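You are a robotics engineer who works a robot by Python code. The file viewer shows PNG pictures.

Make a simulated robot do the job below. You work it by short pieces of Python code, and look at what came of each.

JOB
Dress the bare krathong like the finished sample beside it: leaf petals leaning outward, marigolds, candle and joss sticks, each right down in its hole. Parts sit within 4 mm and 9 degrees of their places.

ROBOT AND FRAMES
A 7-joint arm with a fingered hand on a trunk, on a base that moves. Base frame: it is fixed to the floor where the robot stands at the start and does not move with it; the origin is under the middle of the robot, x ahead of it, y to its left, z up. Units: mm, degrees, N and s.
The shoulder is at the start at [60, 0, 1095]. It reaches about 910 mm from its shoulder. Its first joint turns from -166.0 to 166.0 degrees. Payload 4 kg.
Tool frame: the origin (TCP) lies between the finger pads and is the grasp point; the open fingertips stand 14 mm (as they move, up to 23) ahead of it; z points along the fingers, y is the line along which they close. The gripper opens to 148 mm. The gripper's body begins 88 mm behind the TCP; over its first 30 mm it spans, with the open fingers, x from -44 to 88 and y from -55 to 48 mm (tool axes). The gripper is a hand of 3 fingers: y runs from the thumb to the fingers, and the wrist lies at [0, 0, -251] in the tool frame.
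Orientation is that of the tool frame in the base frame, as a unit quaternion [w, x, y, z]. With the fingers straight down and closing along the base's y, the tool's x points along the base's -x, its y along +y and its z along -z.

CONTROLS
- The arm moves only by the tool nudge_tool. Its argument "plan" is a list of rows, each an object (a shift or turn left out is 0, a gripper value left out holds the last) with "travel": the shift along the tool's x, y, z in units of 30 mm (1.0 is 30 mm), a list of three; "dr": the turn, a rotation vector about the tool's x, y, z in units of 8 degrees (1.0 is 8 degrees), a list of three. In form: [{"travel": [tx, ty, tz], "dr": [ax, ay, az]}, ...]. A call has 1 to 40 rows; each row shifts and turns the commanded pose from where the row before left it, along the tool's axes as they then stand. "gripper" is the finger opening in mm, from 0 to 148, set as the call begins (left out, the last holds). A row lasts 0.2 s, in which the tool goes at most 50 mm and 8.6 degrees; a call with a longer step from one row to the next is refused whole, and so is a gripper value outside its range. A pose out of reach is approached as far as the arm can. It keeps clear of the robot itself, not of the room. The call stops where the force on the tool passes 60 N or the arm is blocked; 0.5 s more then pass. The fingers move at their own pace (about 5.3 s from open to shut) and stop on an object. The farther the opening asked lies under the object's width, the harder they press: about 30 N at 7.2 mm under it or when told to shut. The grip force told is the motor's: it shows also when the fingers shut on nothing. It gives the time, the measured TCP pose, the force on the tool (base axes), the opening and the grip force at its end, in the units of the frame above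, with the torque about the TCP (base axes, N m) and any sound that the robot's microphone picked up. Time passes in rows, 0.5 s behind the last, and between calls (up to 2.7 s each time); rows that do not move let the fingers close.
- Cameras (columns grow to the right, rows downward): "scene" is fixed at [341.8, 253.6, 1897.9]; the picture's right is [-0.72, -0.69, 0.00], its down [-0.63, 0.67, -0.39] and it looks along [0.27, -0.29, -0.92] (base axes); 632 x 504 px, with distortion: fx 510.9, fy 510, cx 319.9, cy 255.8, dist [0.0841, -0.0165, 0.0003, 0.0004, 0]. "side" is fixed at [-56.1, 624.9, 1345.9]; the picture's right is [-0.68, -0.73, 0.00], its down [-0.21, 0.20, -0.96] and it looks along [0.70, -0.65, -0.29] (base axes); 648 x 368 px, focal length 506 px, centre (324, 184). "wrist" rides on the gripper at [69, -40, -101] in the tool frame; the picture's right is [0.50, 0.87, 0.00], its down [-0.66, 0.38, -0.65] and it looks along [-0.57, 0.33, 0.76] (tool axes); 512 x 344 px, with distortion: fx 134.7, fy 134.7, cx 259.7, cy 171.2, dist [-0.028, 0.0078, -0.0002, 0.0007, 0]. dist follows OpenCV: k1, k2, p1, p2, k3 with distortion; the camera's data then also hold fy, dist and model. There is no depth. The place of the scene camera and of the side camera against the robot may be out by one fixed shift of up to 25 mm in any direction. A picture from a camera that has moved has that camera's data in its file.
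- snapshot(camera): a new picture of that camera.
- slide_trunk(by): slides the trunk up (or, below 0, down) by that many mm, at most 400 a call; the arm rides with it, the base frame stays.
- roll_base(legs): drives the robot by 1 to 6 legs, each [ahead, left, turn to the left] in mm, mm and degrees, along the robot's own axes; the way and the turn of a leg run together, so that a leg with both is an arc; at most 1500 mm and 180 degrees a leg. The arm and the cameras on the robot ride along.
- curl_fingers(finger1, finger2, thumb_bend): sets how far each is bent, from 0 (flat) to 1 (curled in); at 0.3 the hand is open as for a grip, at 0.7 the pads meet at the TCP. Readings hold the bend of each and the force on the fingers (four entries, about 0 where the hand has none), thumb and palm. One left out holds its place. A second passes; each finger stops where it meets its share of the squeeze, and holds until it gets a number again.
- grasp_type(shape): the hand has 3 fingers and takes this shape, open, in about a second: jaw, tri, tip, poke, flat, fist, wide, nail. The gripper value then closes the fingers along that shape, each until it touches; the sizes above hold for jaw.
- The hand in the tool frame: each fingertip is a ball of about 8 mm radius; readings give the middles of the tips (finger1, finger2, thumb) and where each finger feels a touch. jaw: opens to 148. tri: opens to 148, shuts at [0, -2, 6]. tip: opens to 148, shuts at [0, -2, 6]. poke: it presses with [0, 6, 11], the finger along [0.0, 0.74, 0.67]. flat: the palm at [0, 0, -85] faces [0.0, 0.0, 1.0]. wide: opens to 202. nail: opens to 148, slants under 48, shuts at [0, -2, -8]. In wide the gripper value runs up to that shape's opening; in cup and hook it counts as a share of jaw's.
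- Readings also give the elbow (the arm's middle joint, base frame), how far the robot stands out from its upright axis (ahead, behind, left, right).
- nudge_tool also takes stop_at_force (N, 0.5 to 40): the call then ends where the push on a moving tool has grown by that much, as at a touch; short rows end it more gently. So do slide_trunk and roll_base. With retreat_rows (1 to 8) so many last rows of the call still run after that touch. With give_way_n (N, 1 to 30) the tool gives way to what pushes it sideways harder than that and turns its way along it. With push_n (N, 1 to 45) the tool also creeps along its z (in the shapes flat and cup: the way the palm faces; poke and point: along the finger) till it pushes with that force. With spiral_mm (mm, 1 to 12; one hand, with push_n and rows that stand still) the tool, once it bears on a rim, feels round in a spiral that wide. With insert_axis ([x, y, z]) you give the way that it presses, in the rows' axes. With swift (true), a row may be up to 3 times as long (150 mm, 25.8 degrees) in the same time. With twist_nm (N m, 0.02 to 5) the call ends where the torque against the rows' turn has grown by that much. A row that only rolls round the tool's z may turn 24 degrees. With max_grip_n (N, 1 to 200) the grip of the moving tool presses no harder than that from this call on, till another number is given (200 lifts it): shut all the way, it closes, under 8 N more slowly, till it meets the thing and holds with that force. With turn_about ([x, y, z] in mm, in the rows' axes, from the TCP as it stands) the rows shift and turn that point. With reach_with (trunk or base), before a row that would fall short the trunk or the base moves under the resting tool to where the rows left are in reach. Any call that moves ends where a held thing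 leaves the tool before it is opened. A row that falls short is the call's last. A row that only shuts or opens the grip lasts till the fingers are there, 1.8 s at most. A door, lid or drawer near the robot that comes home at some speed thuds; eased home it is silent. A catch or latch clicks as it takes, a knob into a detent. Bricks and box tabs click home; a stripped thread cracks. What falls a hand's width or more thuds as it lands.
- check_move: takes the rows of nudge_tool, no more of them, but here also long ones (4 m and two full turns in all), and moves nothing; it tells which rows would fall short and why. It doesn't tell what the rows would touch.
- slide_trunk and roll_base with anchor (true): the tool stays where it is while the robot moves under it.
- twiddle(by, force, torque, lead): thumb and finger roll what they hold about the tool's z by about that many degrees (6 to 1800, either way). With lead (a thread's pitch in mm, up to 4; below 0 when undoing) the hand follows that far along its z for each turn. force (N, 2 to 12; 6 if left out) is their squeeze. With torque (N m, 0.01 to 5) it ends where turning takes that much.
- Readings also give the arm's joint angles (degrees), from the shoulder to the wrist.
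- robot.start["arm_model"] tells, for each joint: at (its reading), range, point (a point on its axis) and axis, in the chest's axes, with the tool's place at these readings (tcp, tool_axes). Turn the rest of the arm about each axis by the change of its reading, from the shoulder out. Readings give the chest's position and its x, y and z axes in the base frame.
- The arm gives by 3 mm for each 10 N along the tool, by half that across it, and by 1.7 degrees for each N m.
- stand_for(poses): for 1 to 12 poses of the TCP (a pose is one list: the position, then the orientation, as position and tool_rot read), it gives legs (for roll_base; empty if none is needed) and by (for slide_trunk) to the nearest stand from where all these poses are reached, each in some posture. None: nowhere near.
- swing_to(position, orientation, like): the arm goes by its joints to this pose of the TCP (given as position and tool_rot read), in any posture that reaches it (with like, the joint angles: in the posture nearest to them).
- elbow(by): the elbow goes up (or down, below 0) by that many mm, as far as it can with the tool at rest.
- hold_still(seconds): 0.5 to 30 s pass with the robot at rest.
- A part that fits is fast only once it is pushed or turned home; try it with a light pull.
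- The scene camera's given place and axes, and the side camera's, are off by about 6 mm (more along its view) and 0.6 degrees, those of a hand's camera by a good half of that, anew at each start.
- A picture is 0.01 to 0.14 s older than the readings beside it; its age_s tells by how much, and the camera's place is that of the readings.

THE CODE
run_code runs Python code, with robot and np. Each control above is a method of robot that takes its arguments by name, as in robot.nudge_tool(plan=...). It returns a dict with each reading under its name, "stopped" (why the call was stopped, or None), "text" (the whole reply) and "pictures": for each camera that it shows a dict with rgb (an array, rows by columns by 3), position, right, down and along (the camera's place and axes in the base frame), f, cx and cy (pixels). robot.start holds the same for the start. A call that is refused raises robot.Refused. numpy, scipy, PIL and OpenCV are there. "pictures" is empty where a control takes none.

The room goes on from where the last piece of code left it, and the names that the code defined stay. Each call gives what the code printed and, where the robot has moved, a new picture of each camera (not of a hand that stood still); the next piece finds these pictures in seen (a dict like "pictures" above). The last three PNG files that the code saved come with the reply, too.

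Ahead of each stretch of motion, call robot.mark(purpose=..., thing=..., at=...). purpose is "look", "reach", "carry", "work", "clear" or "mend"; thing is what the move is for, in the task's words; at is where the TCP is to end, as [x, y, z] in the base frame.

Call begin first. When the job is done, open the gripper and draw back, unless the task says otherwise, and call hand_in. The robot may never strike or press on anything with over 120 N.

Request:
begin()

```text
The code runs in /workdir/runs/start0.
t: 0.0
position: [268.4, -211.8, 1186.7]
tool_rot: [0.0, 0.0, 1.0, 0.0]
contact_force: [-0.1, -0.9, -0.2]
torque: [0.0, -0.06, -0.02]
grip_width: 147.6
finger_force: 0.1
shape: jaw
bend: [0.3, 0.3, 0.3]
finger forces: [0.0, 0.1, 0.0, 0.0, 0.0, 0.0]
fingertips: [[71.3, 40.4, 5.9], [-71.9, 41.1, 5.7], [0.2, -82.1, 6.3]]
joint angles: [-28.2, -23.9, -53.1, 106.5, -18.9, 88.5, -111.8]
elbow: [-29.6, -81.8, 1413.0]
trunk travel left (down, up): [-530.0, 60.0]
robot x, y, heading: [-2.6, -0.2, -0.1]
stands out: [350.0, 285.0, 337.0, 303.0]
chest position: [0.4, -0.5, 1094.4]
chest axes: [[1.0, 0.0, 0.0], [0.0, 1.0, 0.0], [0.0, 0.0, 1.0]]
at 0 s; pictures: scene, wrist, side
```

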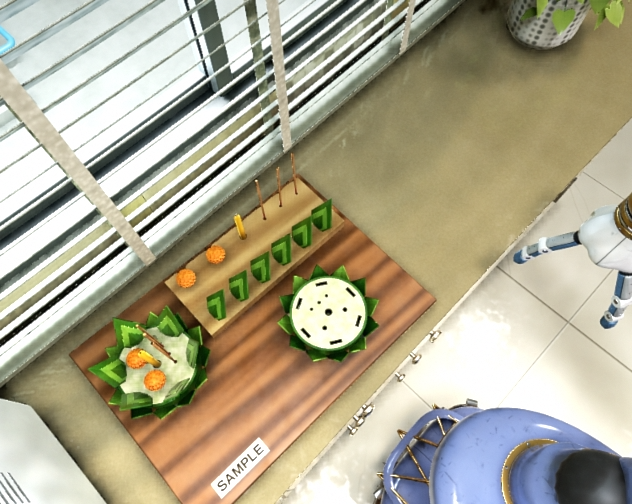

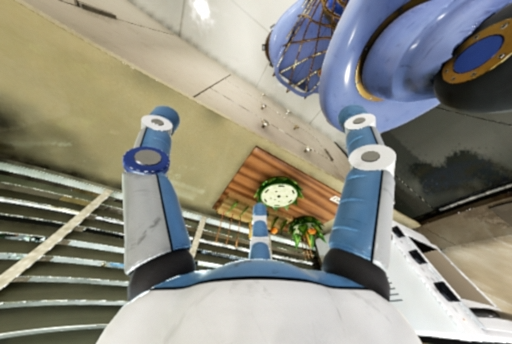

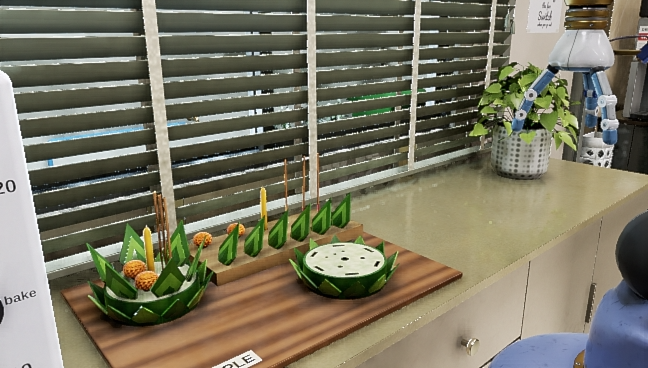

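```python
from PIL import Image
import cv2, json
S=robot.start
print(S.keys())
print(S['arm_model'])
for k,p in S['pictures'].items():
    print(k,{a:b for a,b in p.items() if a!='rgb'})
def crop(p,box,sc,name):
    im=Image.fromarray(p['rgb'] if isinstance(p,dict) else p).crop(box)
    im=im.resize((im.width*sc,im.height*sc),Image.BICUBIC); im.save(name)
P=S['pictures']
crop(P['scene'],(60,140,400,440),4,'a.png')
crop(P['side'],(70,140,420,340),4,'b.png')
```

```text
dict_keys(['stopped', 'text', 't', 'position', 'tool_rot', 'contact_force', 'torque', 'grip_width', 'finger_force', 'shape', 'bend', 'finger forces', 'fingertips', 'joint angles', 'elbow', 'trunk travel left (down, up)', 'robot x, y, heading', 'stands out', 'chest position', 'chest axes', 'pictures', 'arm_model'])
{'at': [-28.22, -23.92, -53.05, 106.54, -18.91, 88.48, -111.8], 'range': [[-164.0, 164.0], [-84.0, 118.0], [-147.0, 147.0], [2.0, 147.0], [-164.0, 164.0], [-115.0, 115.0], [-172.0, 172.0]], 'point': [[60.0, 0.0, -161.7], [60.0, 0.0, 0.2], [24.0, -19.4, 92.5], [-28.7, -80.8, 316.8], [63.8, -130.5, 348.6], [267.9, -212.2, 342.7], [267.9, -212.2, 272.7]], 'axis': [[0.0, 0.0, -1.0], [-0.4729, 0.8811, 0.0], [-0.3573, -0.1918, 0.9141], [0.3594, 0.8751, 0.3241], [0.9281, -0.3713, -0.0266], [0.3714, 0.9285, 0.0001], [0.0, 0.0002, -1.0]], 'slides': [False, False, False, False, False, False, False], 'tcp': [267.9, -212.2, 92.0], 'tool_axes': [[-1.0, 0.0001, 0.0], [0.0001, 1.0, 0.0002], [0.0, 0.0002, -1.0]]}
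scene {'position': array([ 341.8,  253.6, 1897.9]), 'right': array([-0.7247, -0.689 ,  0.    ]), 'down': array([-0.6334,  0.6662, -0.3938]), 'along': array([ 0.2713, -0.2854, -0.9192]), 'f': 510.9, 'cx': 319.9, 'cy': 255.8, 'fy': 510.0, 'dist': array([ 0.0841, -0.0165,  0.0003,  0.0004,  0.    ]), 'model': 'radial', 'age_s': 0.047}
wrist {'position': array([ 198.4, -251.9, 1288.7]), 'right': array([-0.5005,  0.8657,  0.0021]), 'down': array([0.656 , 0.3777, 0.6535]), 'along': array([ 0.565 ,  0.3285, -0.7569]), 'f': 134.7, 'cx': 259.7, 'cy': 171.2, 'fy': 134.7, 'dist': array([-0.028 ,  0.0078, -0.0002,  0.0007,  0.    ]), 'model': 'radial', 'age_s': 0.041}
side {'position': array([ -56.1,  624.9, 1345.9]), 'right': array([-0.6803, -0.7329,  0.    ]), 'down': array([-0.212 ,  0.1968, -0.9572]), 'along': array([ 0.7016, -0.6512, -0.2893]), 'f': 505.5, 'cx': 324.0, 'cy': 184.0, 'age_s': 0.05}
at 0 s; pictures: a.png, b.png
```

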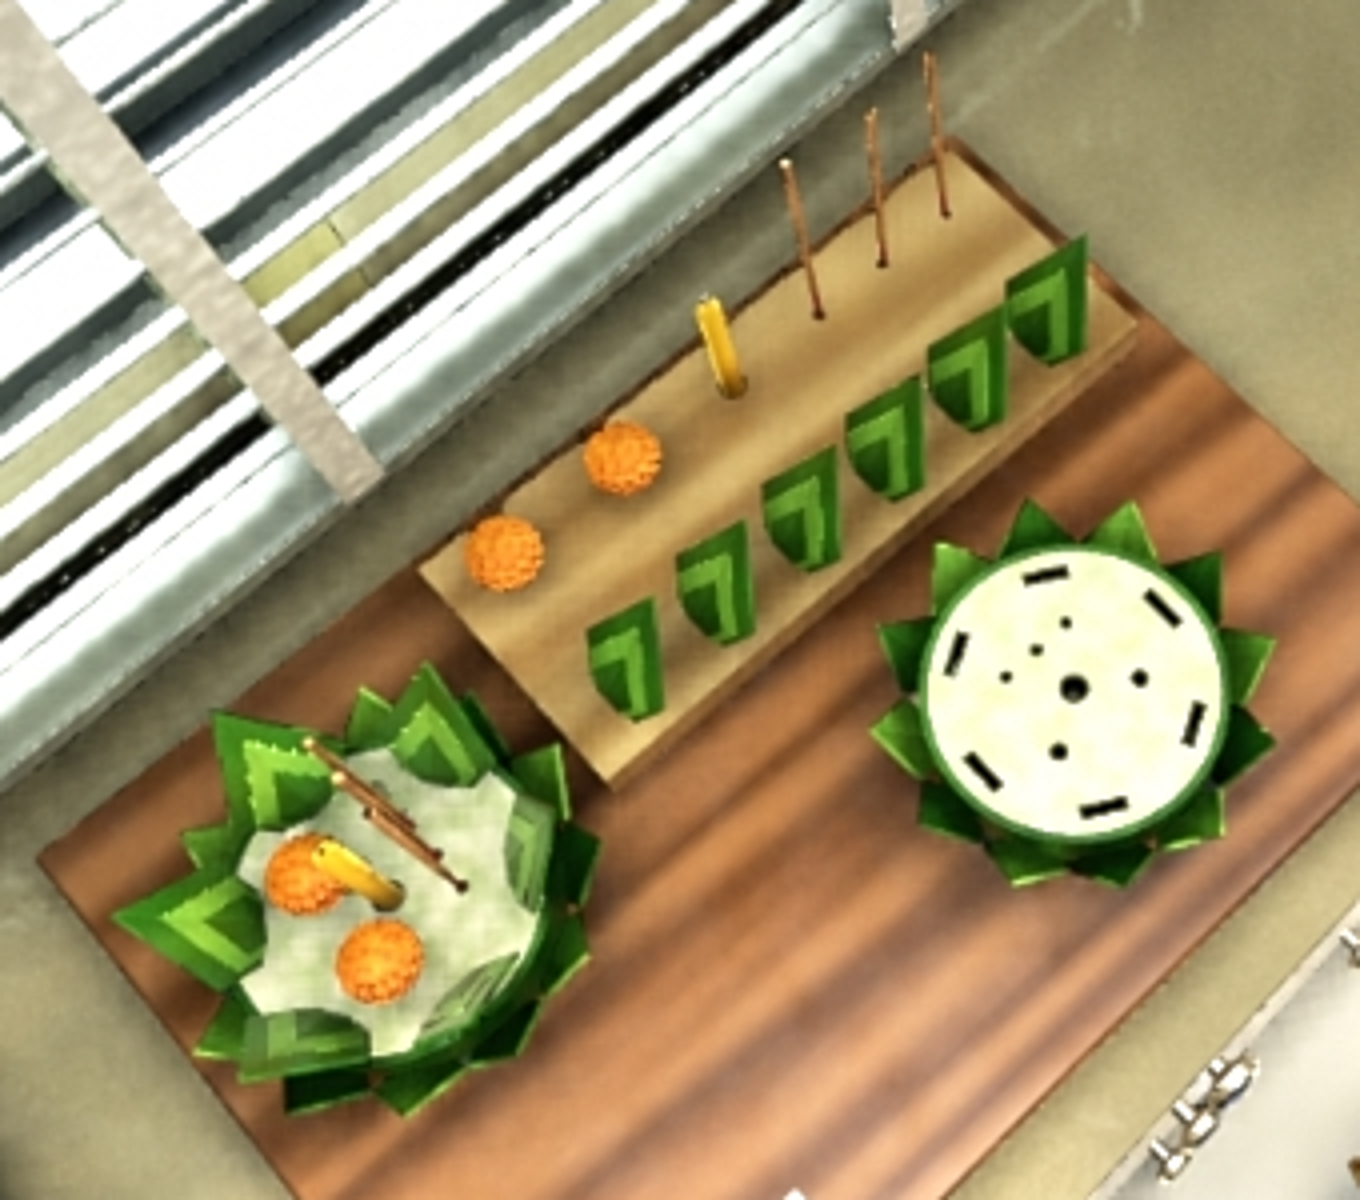

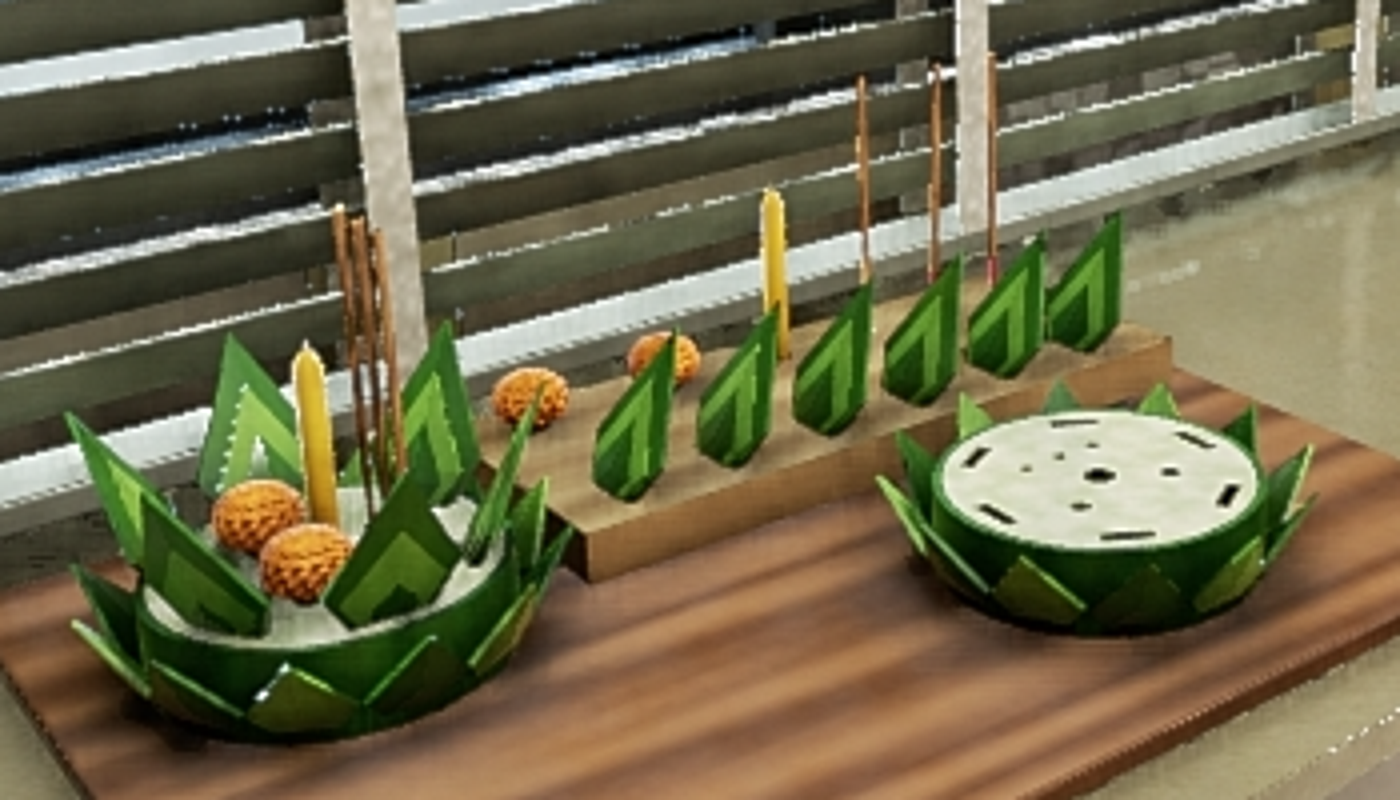

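```python
from scipy.spatial.transform import Rotation as Rot
from scipy.optimize import least_squares
np.set_printoptions(precision=2,suppress=True,linewidth=160)
def camR(p):
    R=np.array([p['right'],p['down'],p['along']],float)
    u,s,vt=np.linalg.svd(R); return u@vt
def camK(p):
    return np.array([[p['f'],0,p['cx']],[0,p.get('fy',p['f']),p['cy']],[0,0,1.]]), np.array(p.get('dist',np.zeros(5)),float)
def proj(p,X):
    X=np.atleast_2d(np.array(X,float)); K,d=camK(p)
    c=(X-p['position'])@camR(p).T
    x=c[:,0]/c[:,2];y=c[:,1]/c[:,2];r2=x*x+y*y
    k=1+d[0]*r2+d[1]*r2**2+d[4]*r2**3
    xd=x*k+2*d[2]*x*y+d[3]*(r2+2*x*x); yd=y*k+d[2]*(r2+2*y*y)+2*d[3]*x*y
    return np.stack([K[0,0]*xd+K[0,2],K[1,1]*yd+K[1,2]],1)
def ray(p,uv):
    K,d=camK(p)
    n=cv2.undistortPointsIter(np.array(uv,float).reshape(-1,1,2),K,d,None,None,(3,100,1e-9)).reshape(-1,2)
    v=np.c_[n,np.ones(len(n))]@camR(p)
    v/=np.linalg.norm(v,axis=1)[:,None]
    return v if len(v)>1 else v[0]
def tri(obs):
    A=np.zeros((3,3));b=np.zeros(3)
    for p,uv in obs:
        v=ray(p,uv);M=np.eye(3)-np.outer(v,v);A+=M;b+=M@p['position']
    X=np.linalg.solve(A,b)
    return X,[np.round(proj(p,X)[0]-uv,2) for p,uv in obs]
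def onz(p,uv,z):
    v=ray(p,uv);return p['position']+v*((z-p['position'][2])/v[...,2])[...,None]
from PIL import ImageDraw
def zoom(p,box,sc,name,pts=None,grid=10,lines=None,res=Image.BICUBIC):
    # pixel-centre coordinates: pixel i has centre i
    im=Image.fromarray(p['rgb'] if isinstance(p,dict) else p).crop(box)
    im=im.resize((im.width*sc,im.height*sc),res); d=ImageDraw.Draw(im)
    T=lambda u,v:((u-box[0]+.5)*sc,(v-box[1]+.5)*sc)
    if grid:
        for u in range(-(-box[0]//grid)*grid,box[2],grid):
            x=T(u,0)[0]; d.line([x,0,x,8],fill='cyan'); d.text((x+2,8),str(u),fill='cyan')
        for v in range(-(-box[1]//grid)*grid,box[3],grid):
            y=T(0,v)[1]; d.line([0,y,8,y],fill='cyan'); d.text((10,y-5),str(v),fill='cyan')
        for u in range(-(-box[0]//grid)*grid,box[2],grid):
            for v in range(-(-box[1]//grid)*grid,box[3],grid):
                x,y=T(u,v); d.ellipse([x-1,y-1,x+1,y+1],fill='cyan')
    if pts is not None:
        for u,v in pts:
            x,y=T(u,v); d.line([x-5,y,x+5,y],fill='red'); d.line([x,y-5,x,y+5],fill='red')
    if lines is not None:
        for L in lines:
            d.line([T(*q) for q in L],fill='magenta')
    if name: im.save(name)
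    return im
a=[robot.snapshot(camera='scene')['pictures']['scene']['rgb'].astype(float) for i in range(3)]
print(np.std(a[0]-a[1]),np.std(a[0]-P['scene']['rgb']))
zoom(P['scene'],(275,260,385,365),11,'a.png')
zoom(P['side'],(285,225,405,305),11,'b.png')
zoom(P['side'],(185,145,370,290),8,'c.png')
```

```text
1.1891125777321419 1.1902250060112596
at 0 s; pictures: a.png, b.png, c.png
```

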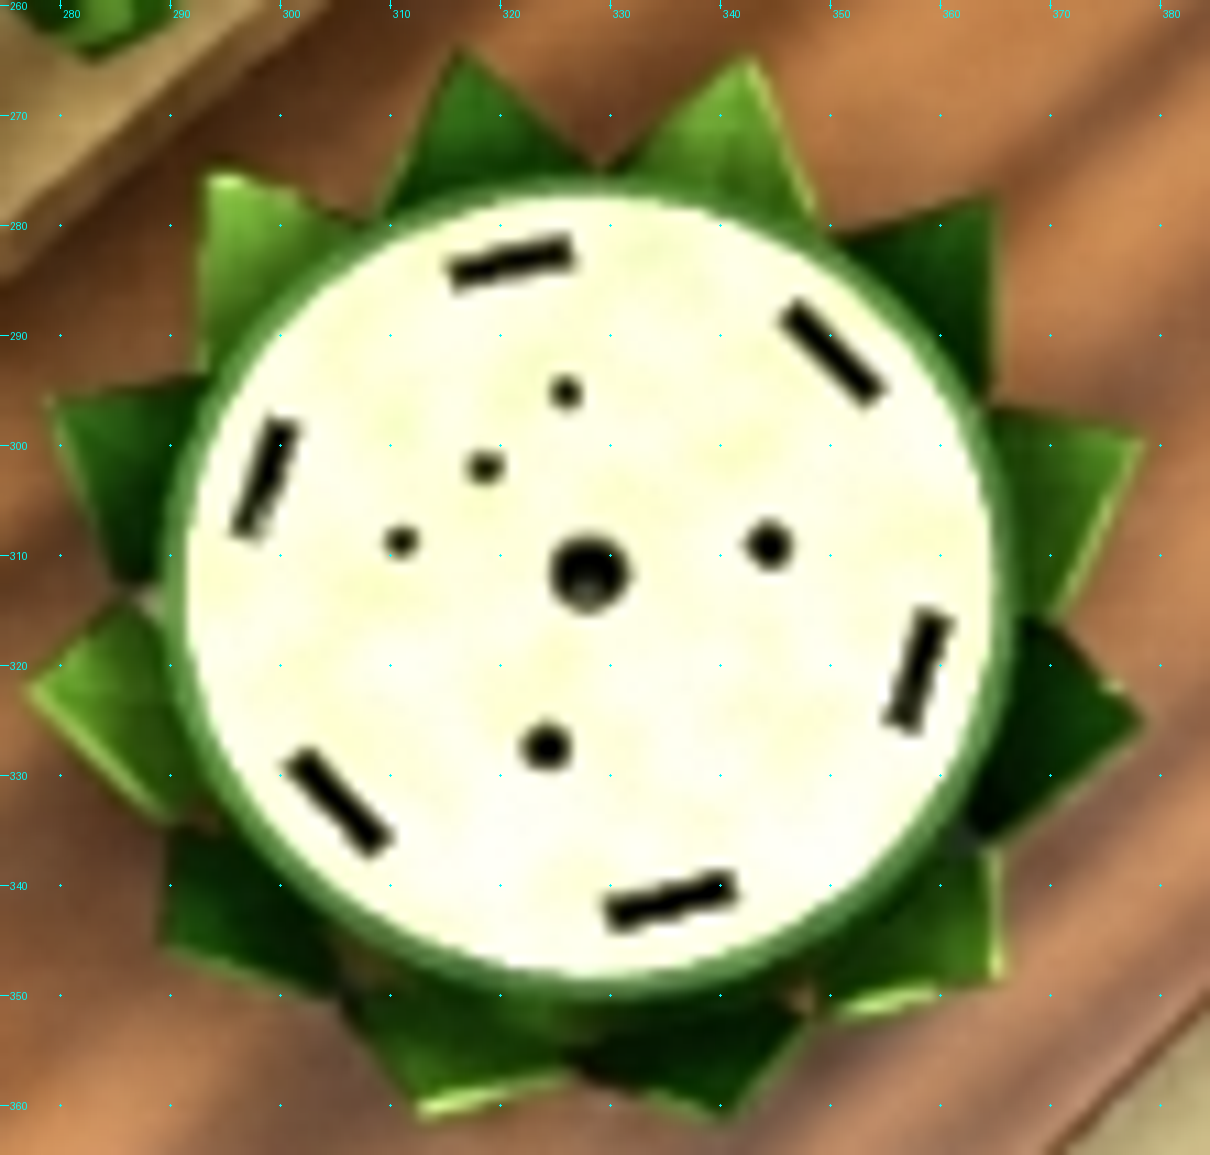

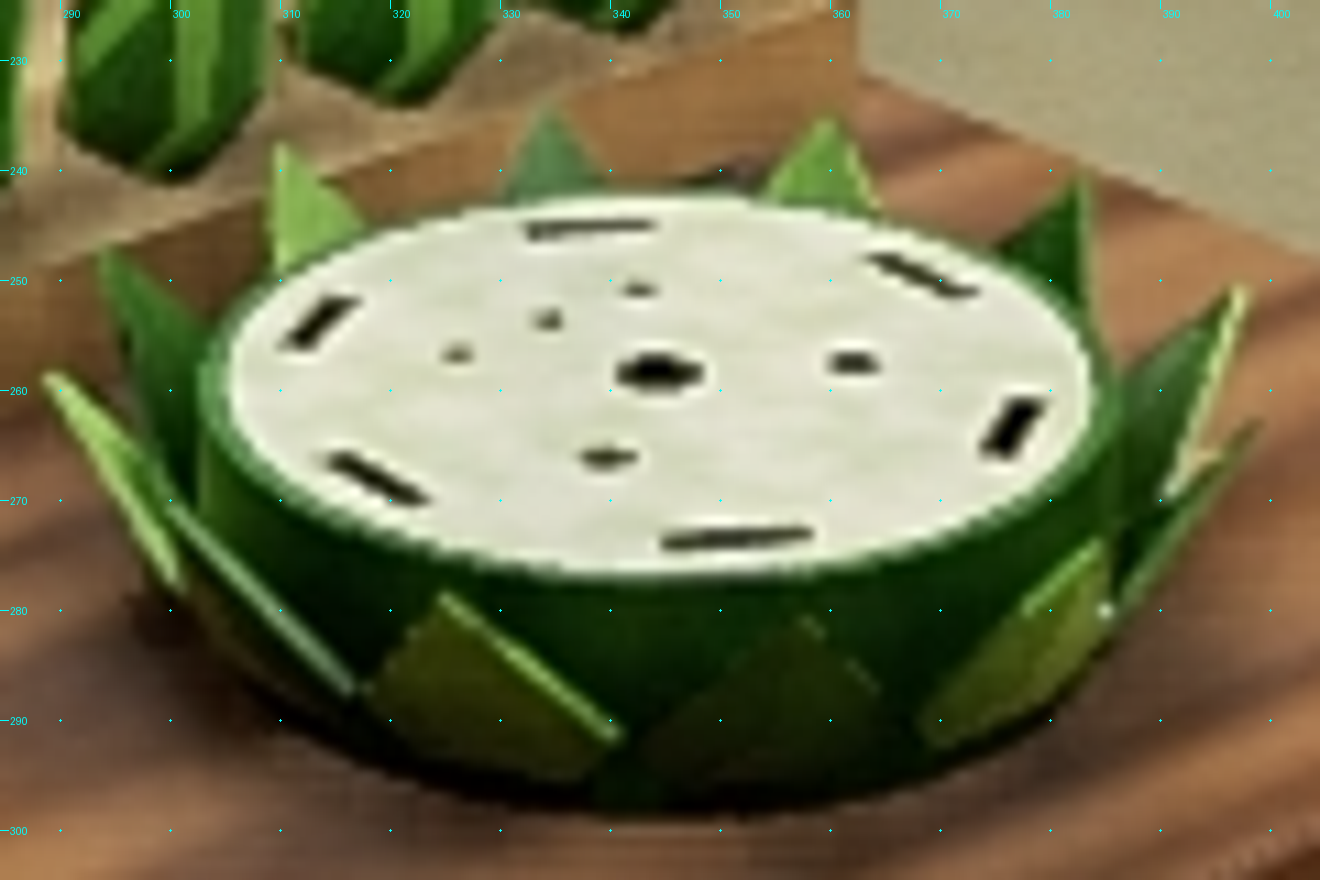

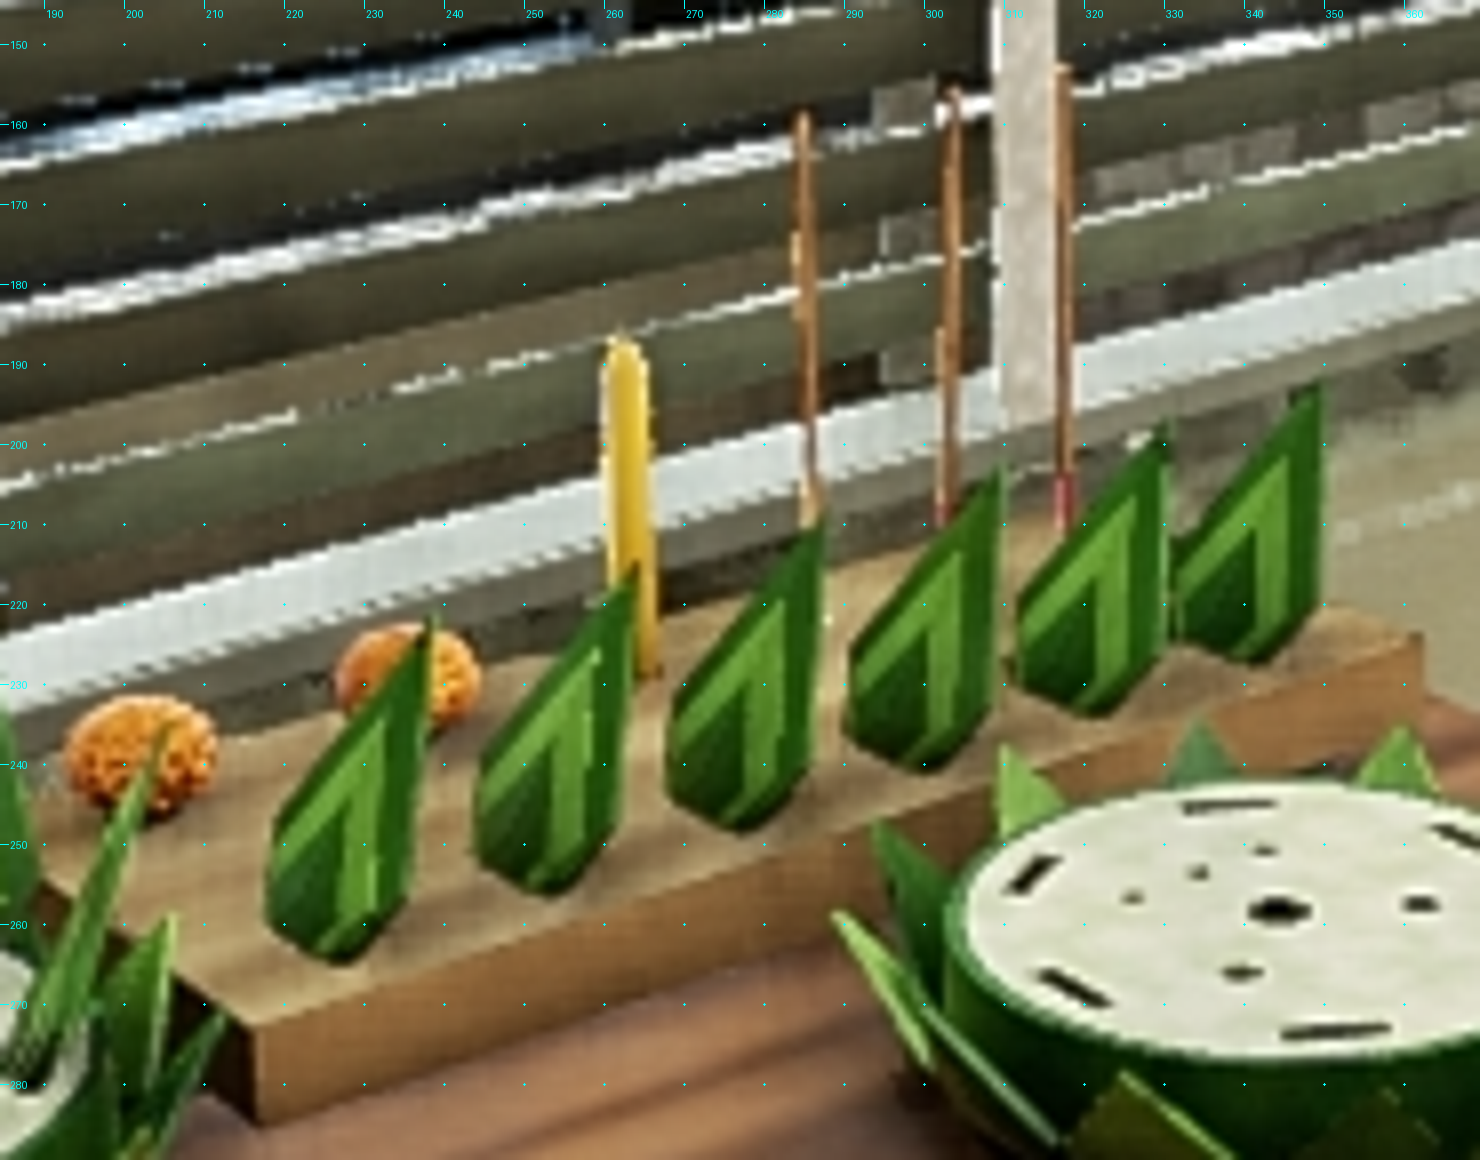

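```python
zoom(P['scene'],(155,200,285,345),9,'a.png')
zoom(P['scene'],(240,145,360,290),9,'b.png')
zoom(P['scene'],(80,295,220,425),9,'c.png')
```

```text
at 0 s; pictures: a.png, b.png, c.png
```

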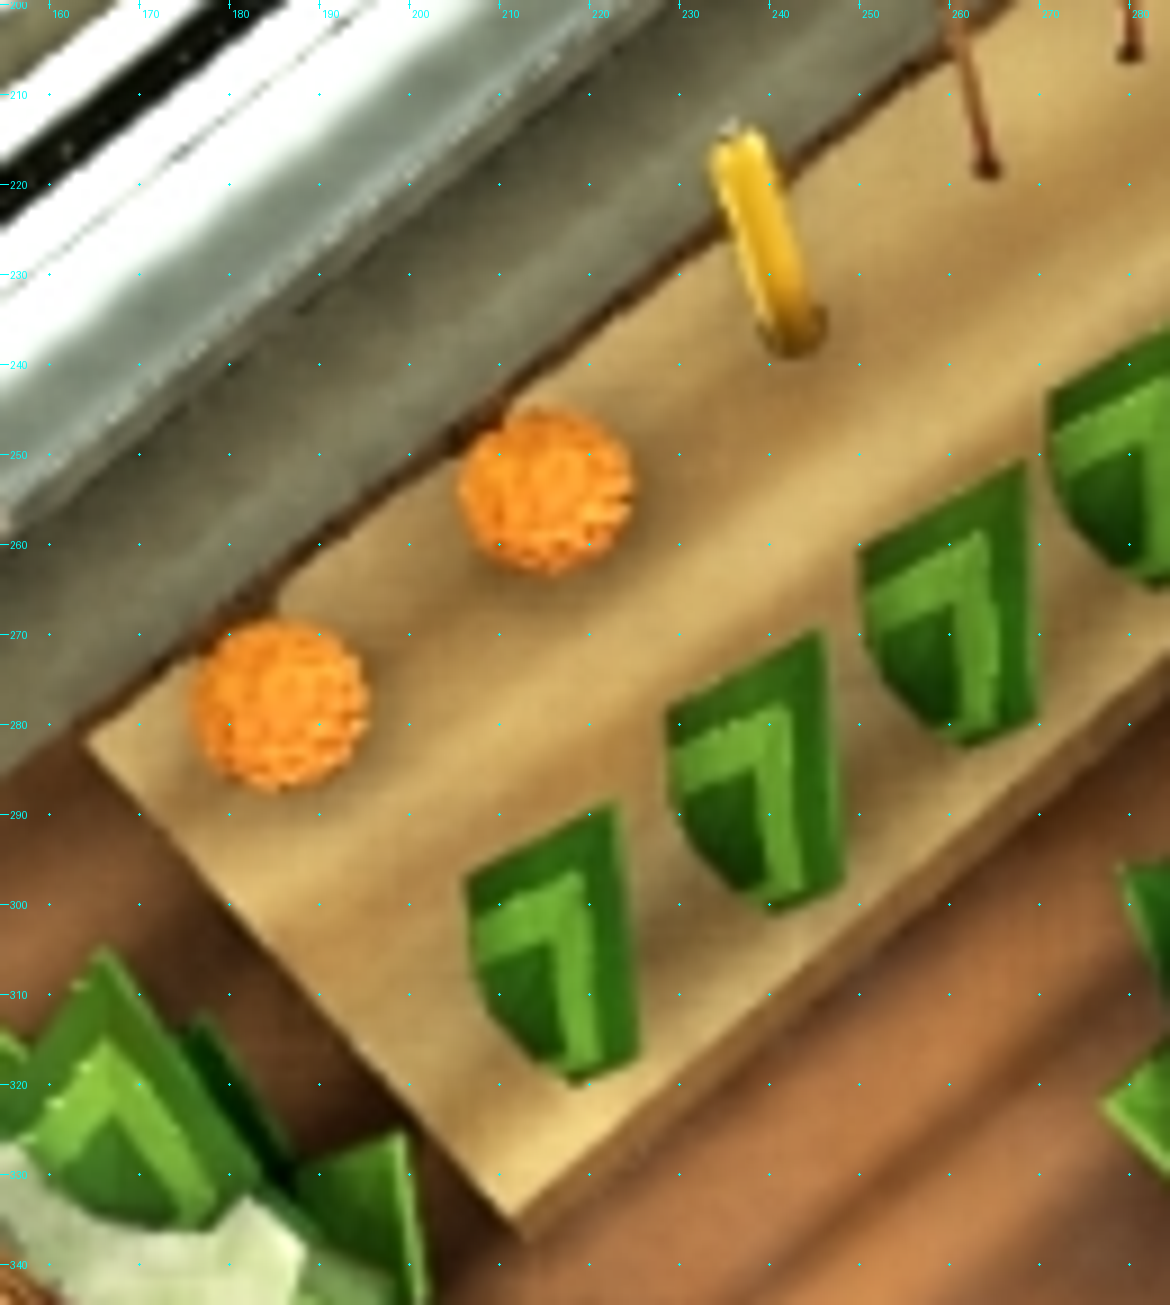

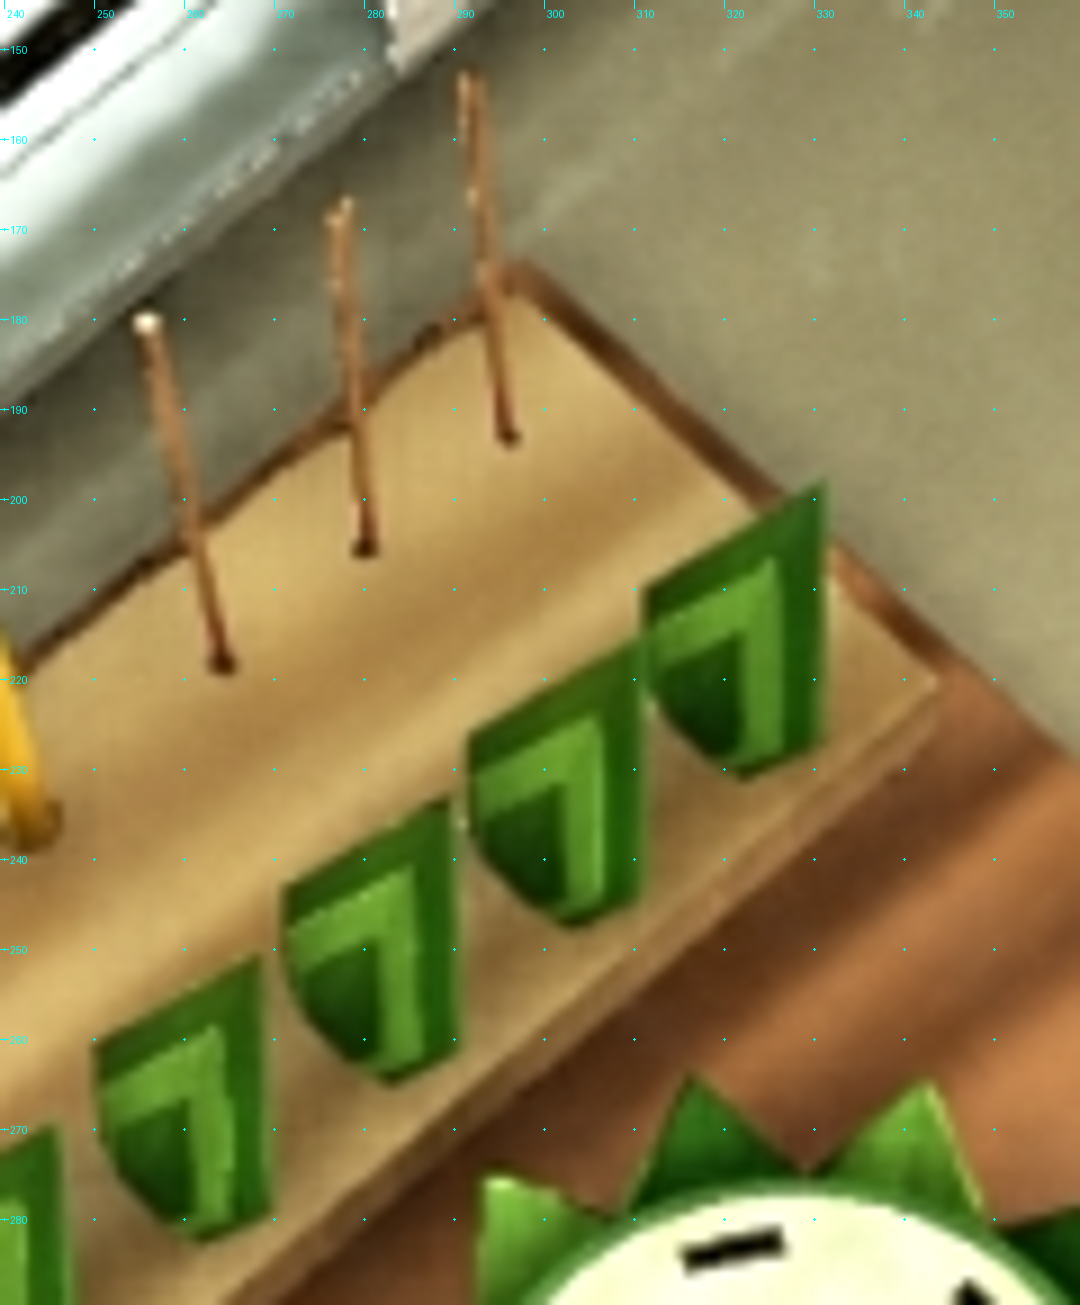

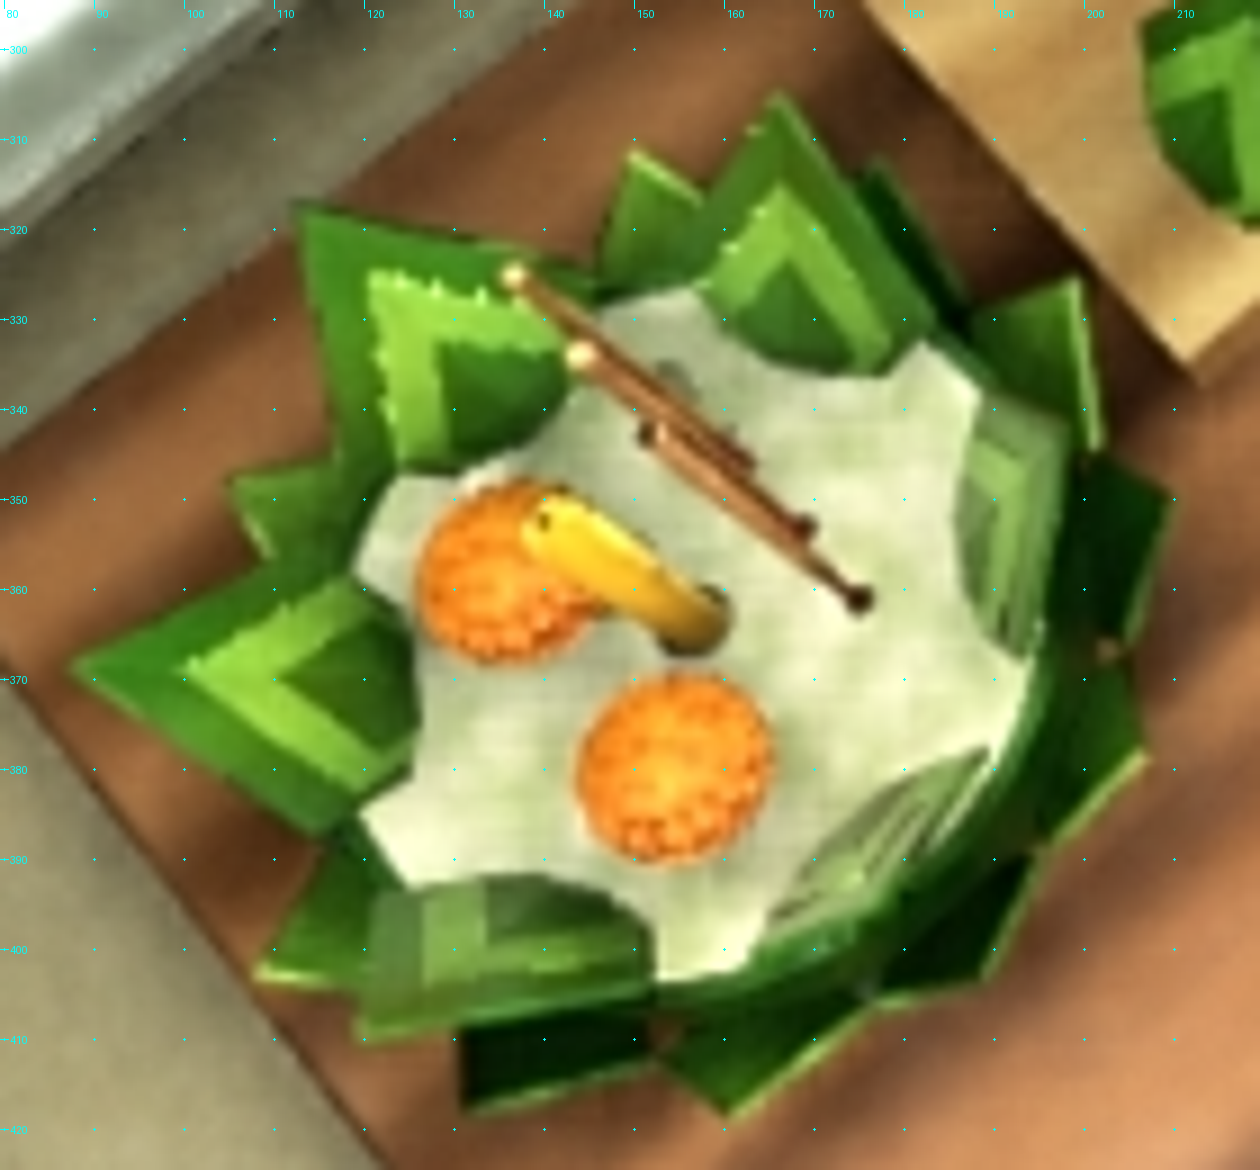

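```python
zoom(P['side'],(78,180,228,335),8,'a.png')
i1=zoom(P['side'],(495,10,648,170),5,None);i2=zoom(P['scene'],(500,190,632,350),5,None)
def hcat(ims,name):
    W=sum(i.width for i in ims);H=max(i.height for i in ims);o=Image.new('RGB',(W,H));x=0
    for i in ims:o.paste(i,(x,0));x+=i.width
    o.save(name)
hcat([i1,i2],'b.png')
zoom(P['wrist'],(110,80,410,300),5,'c.png')
```

```text
at 0 s; pictures: a.png, b.png, c.png
```

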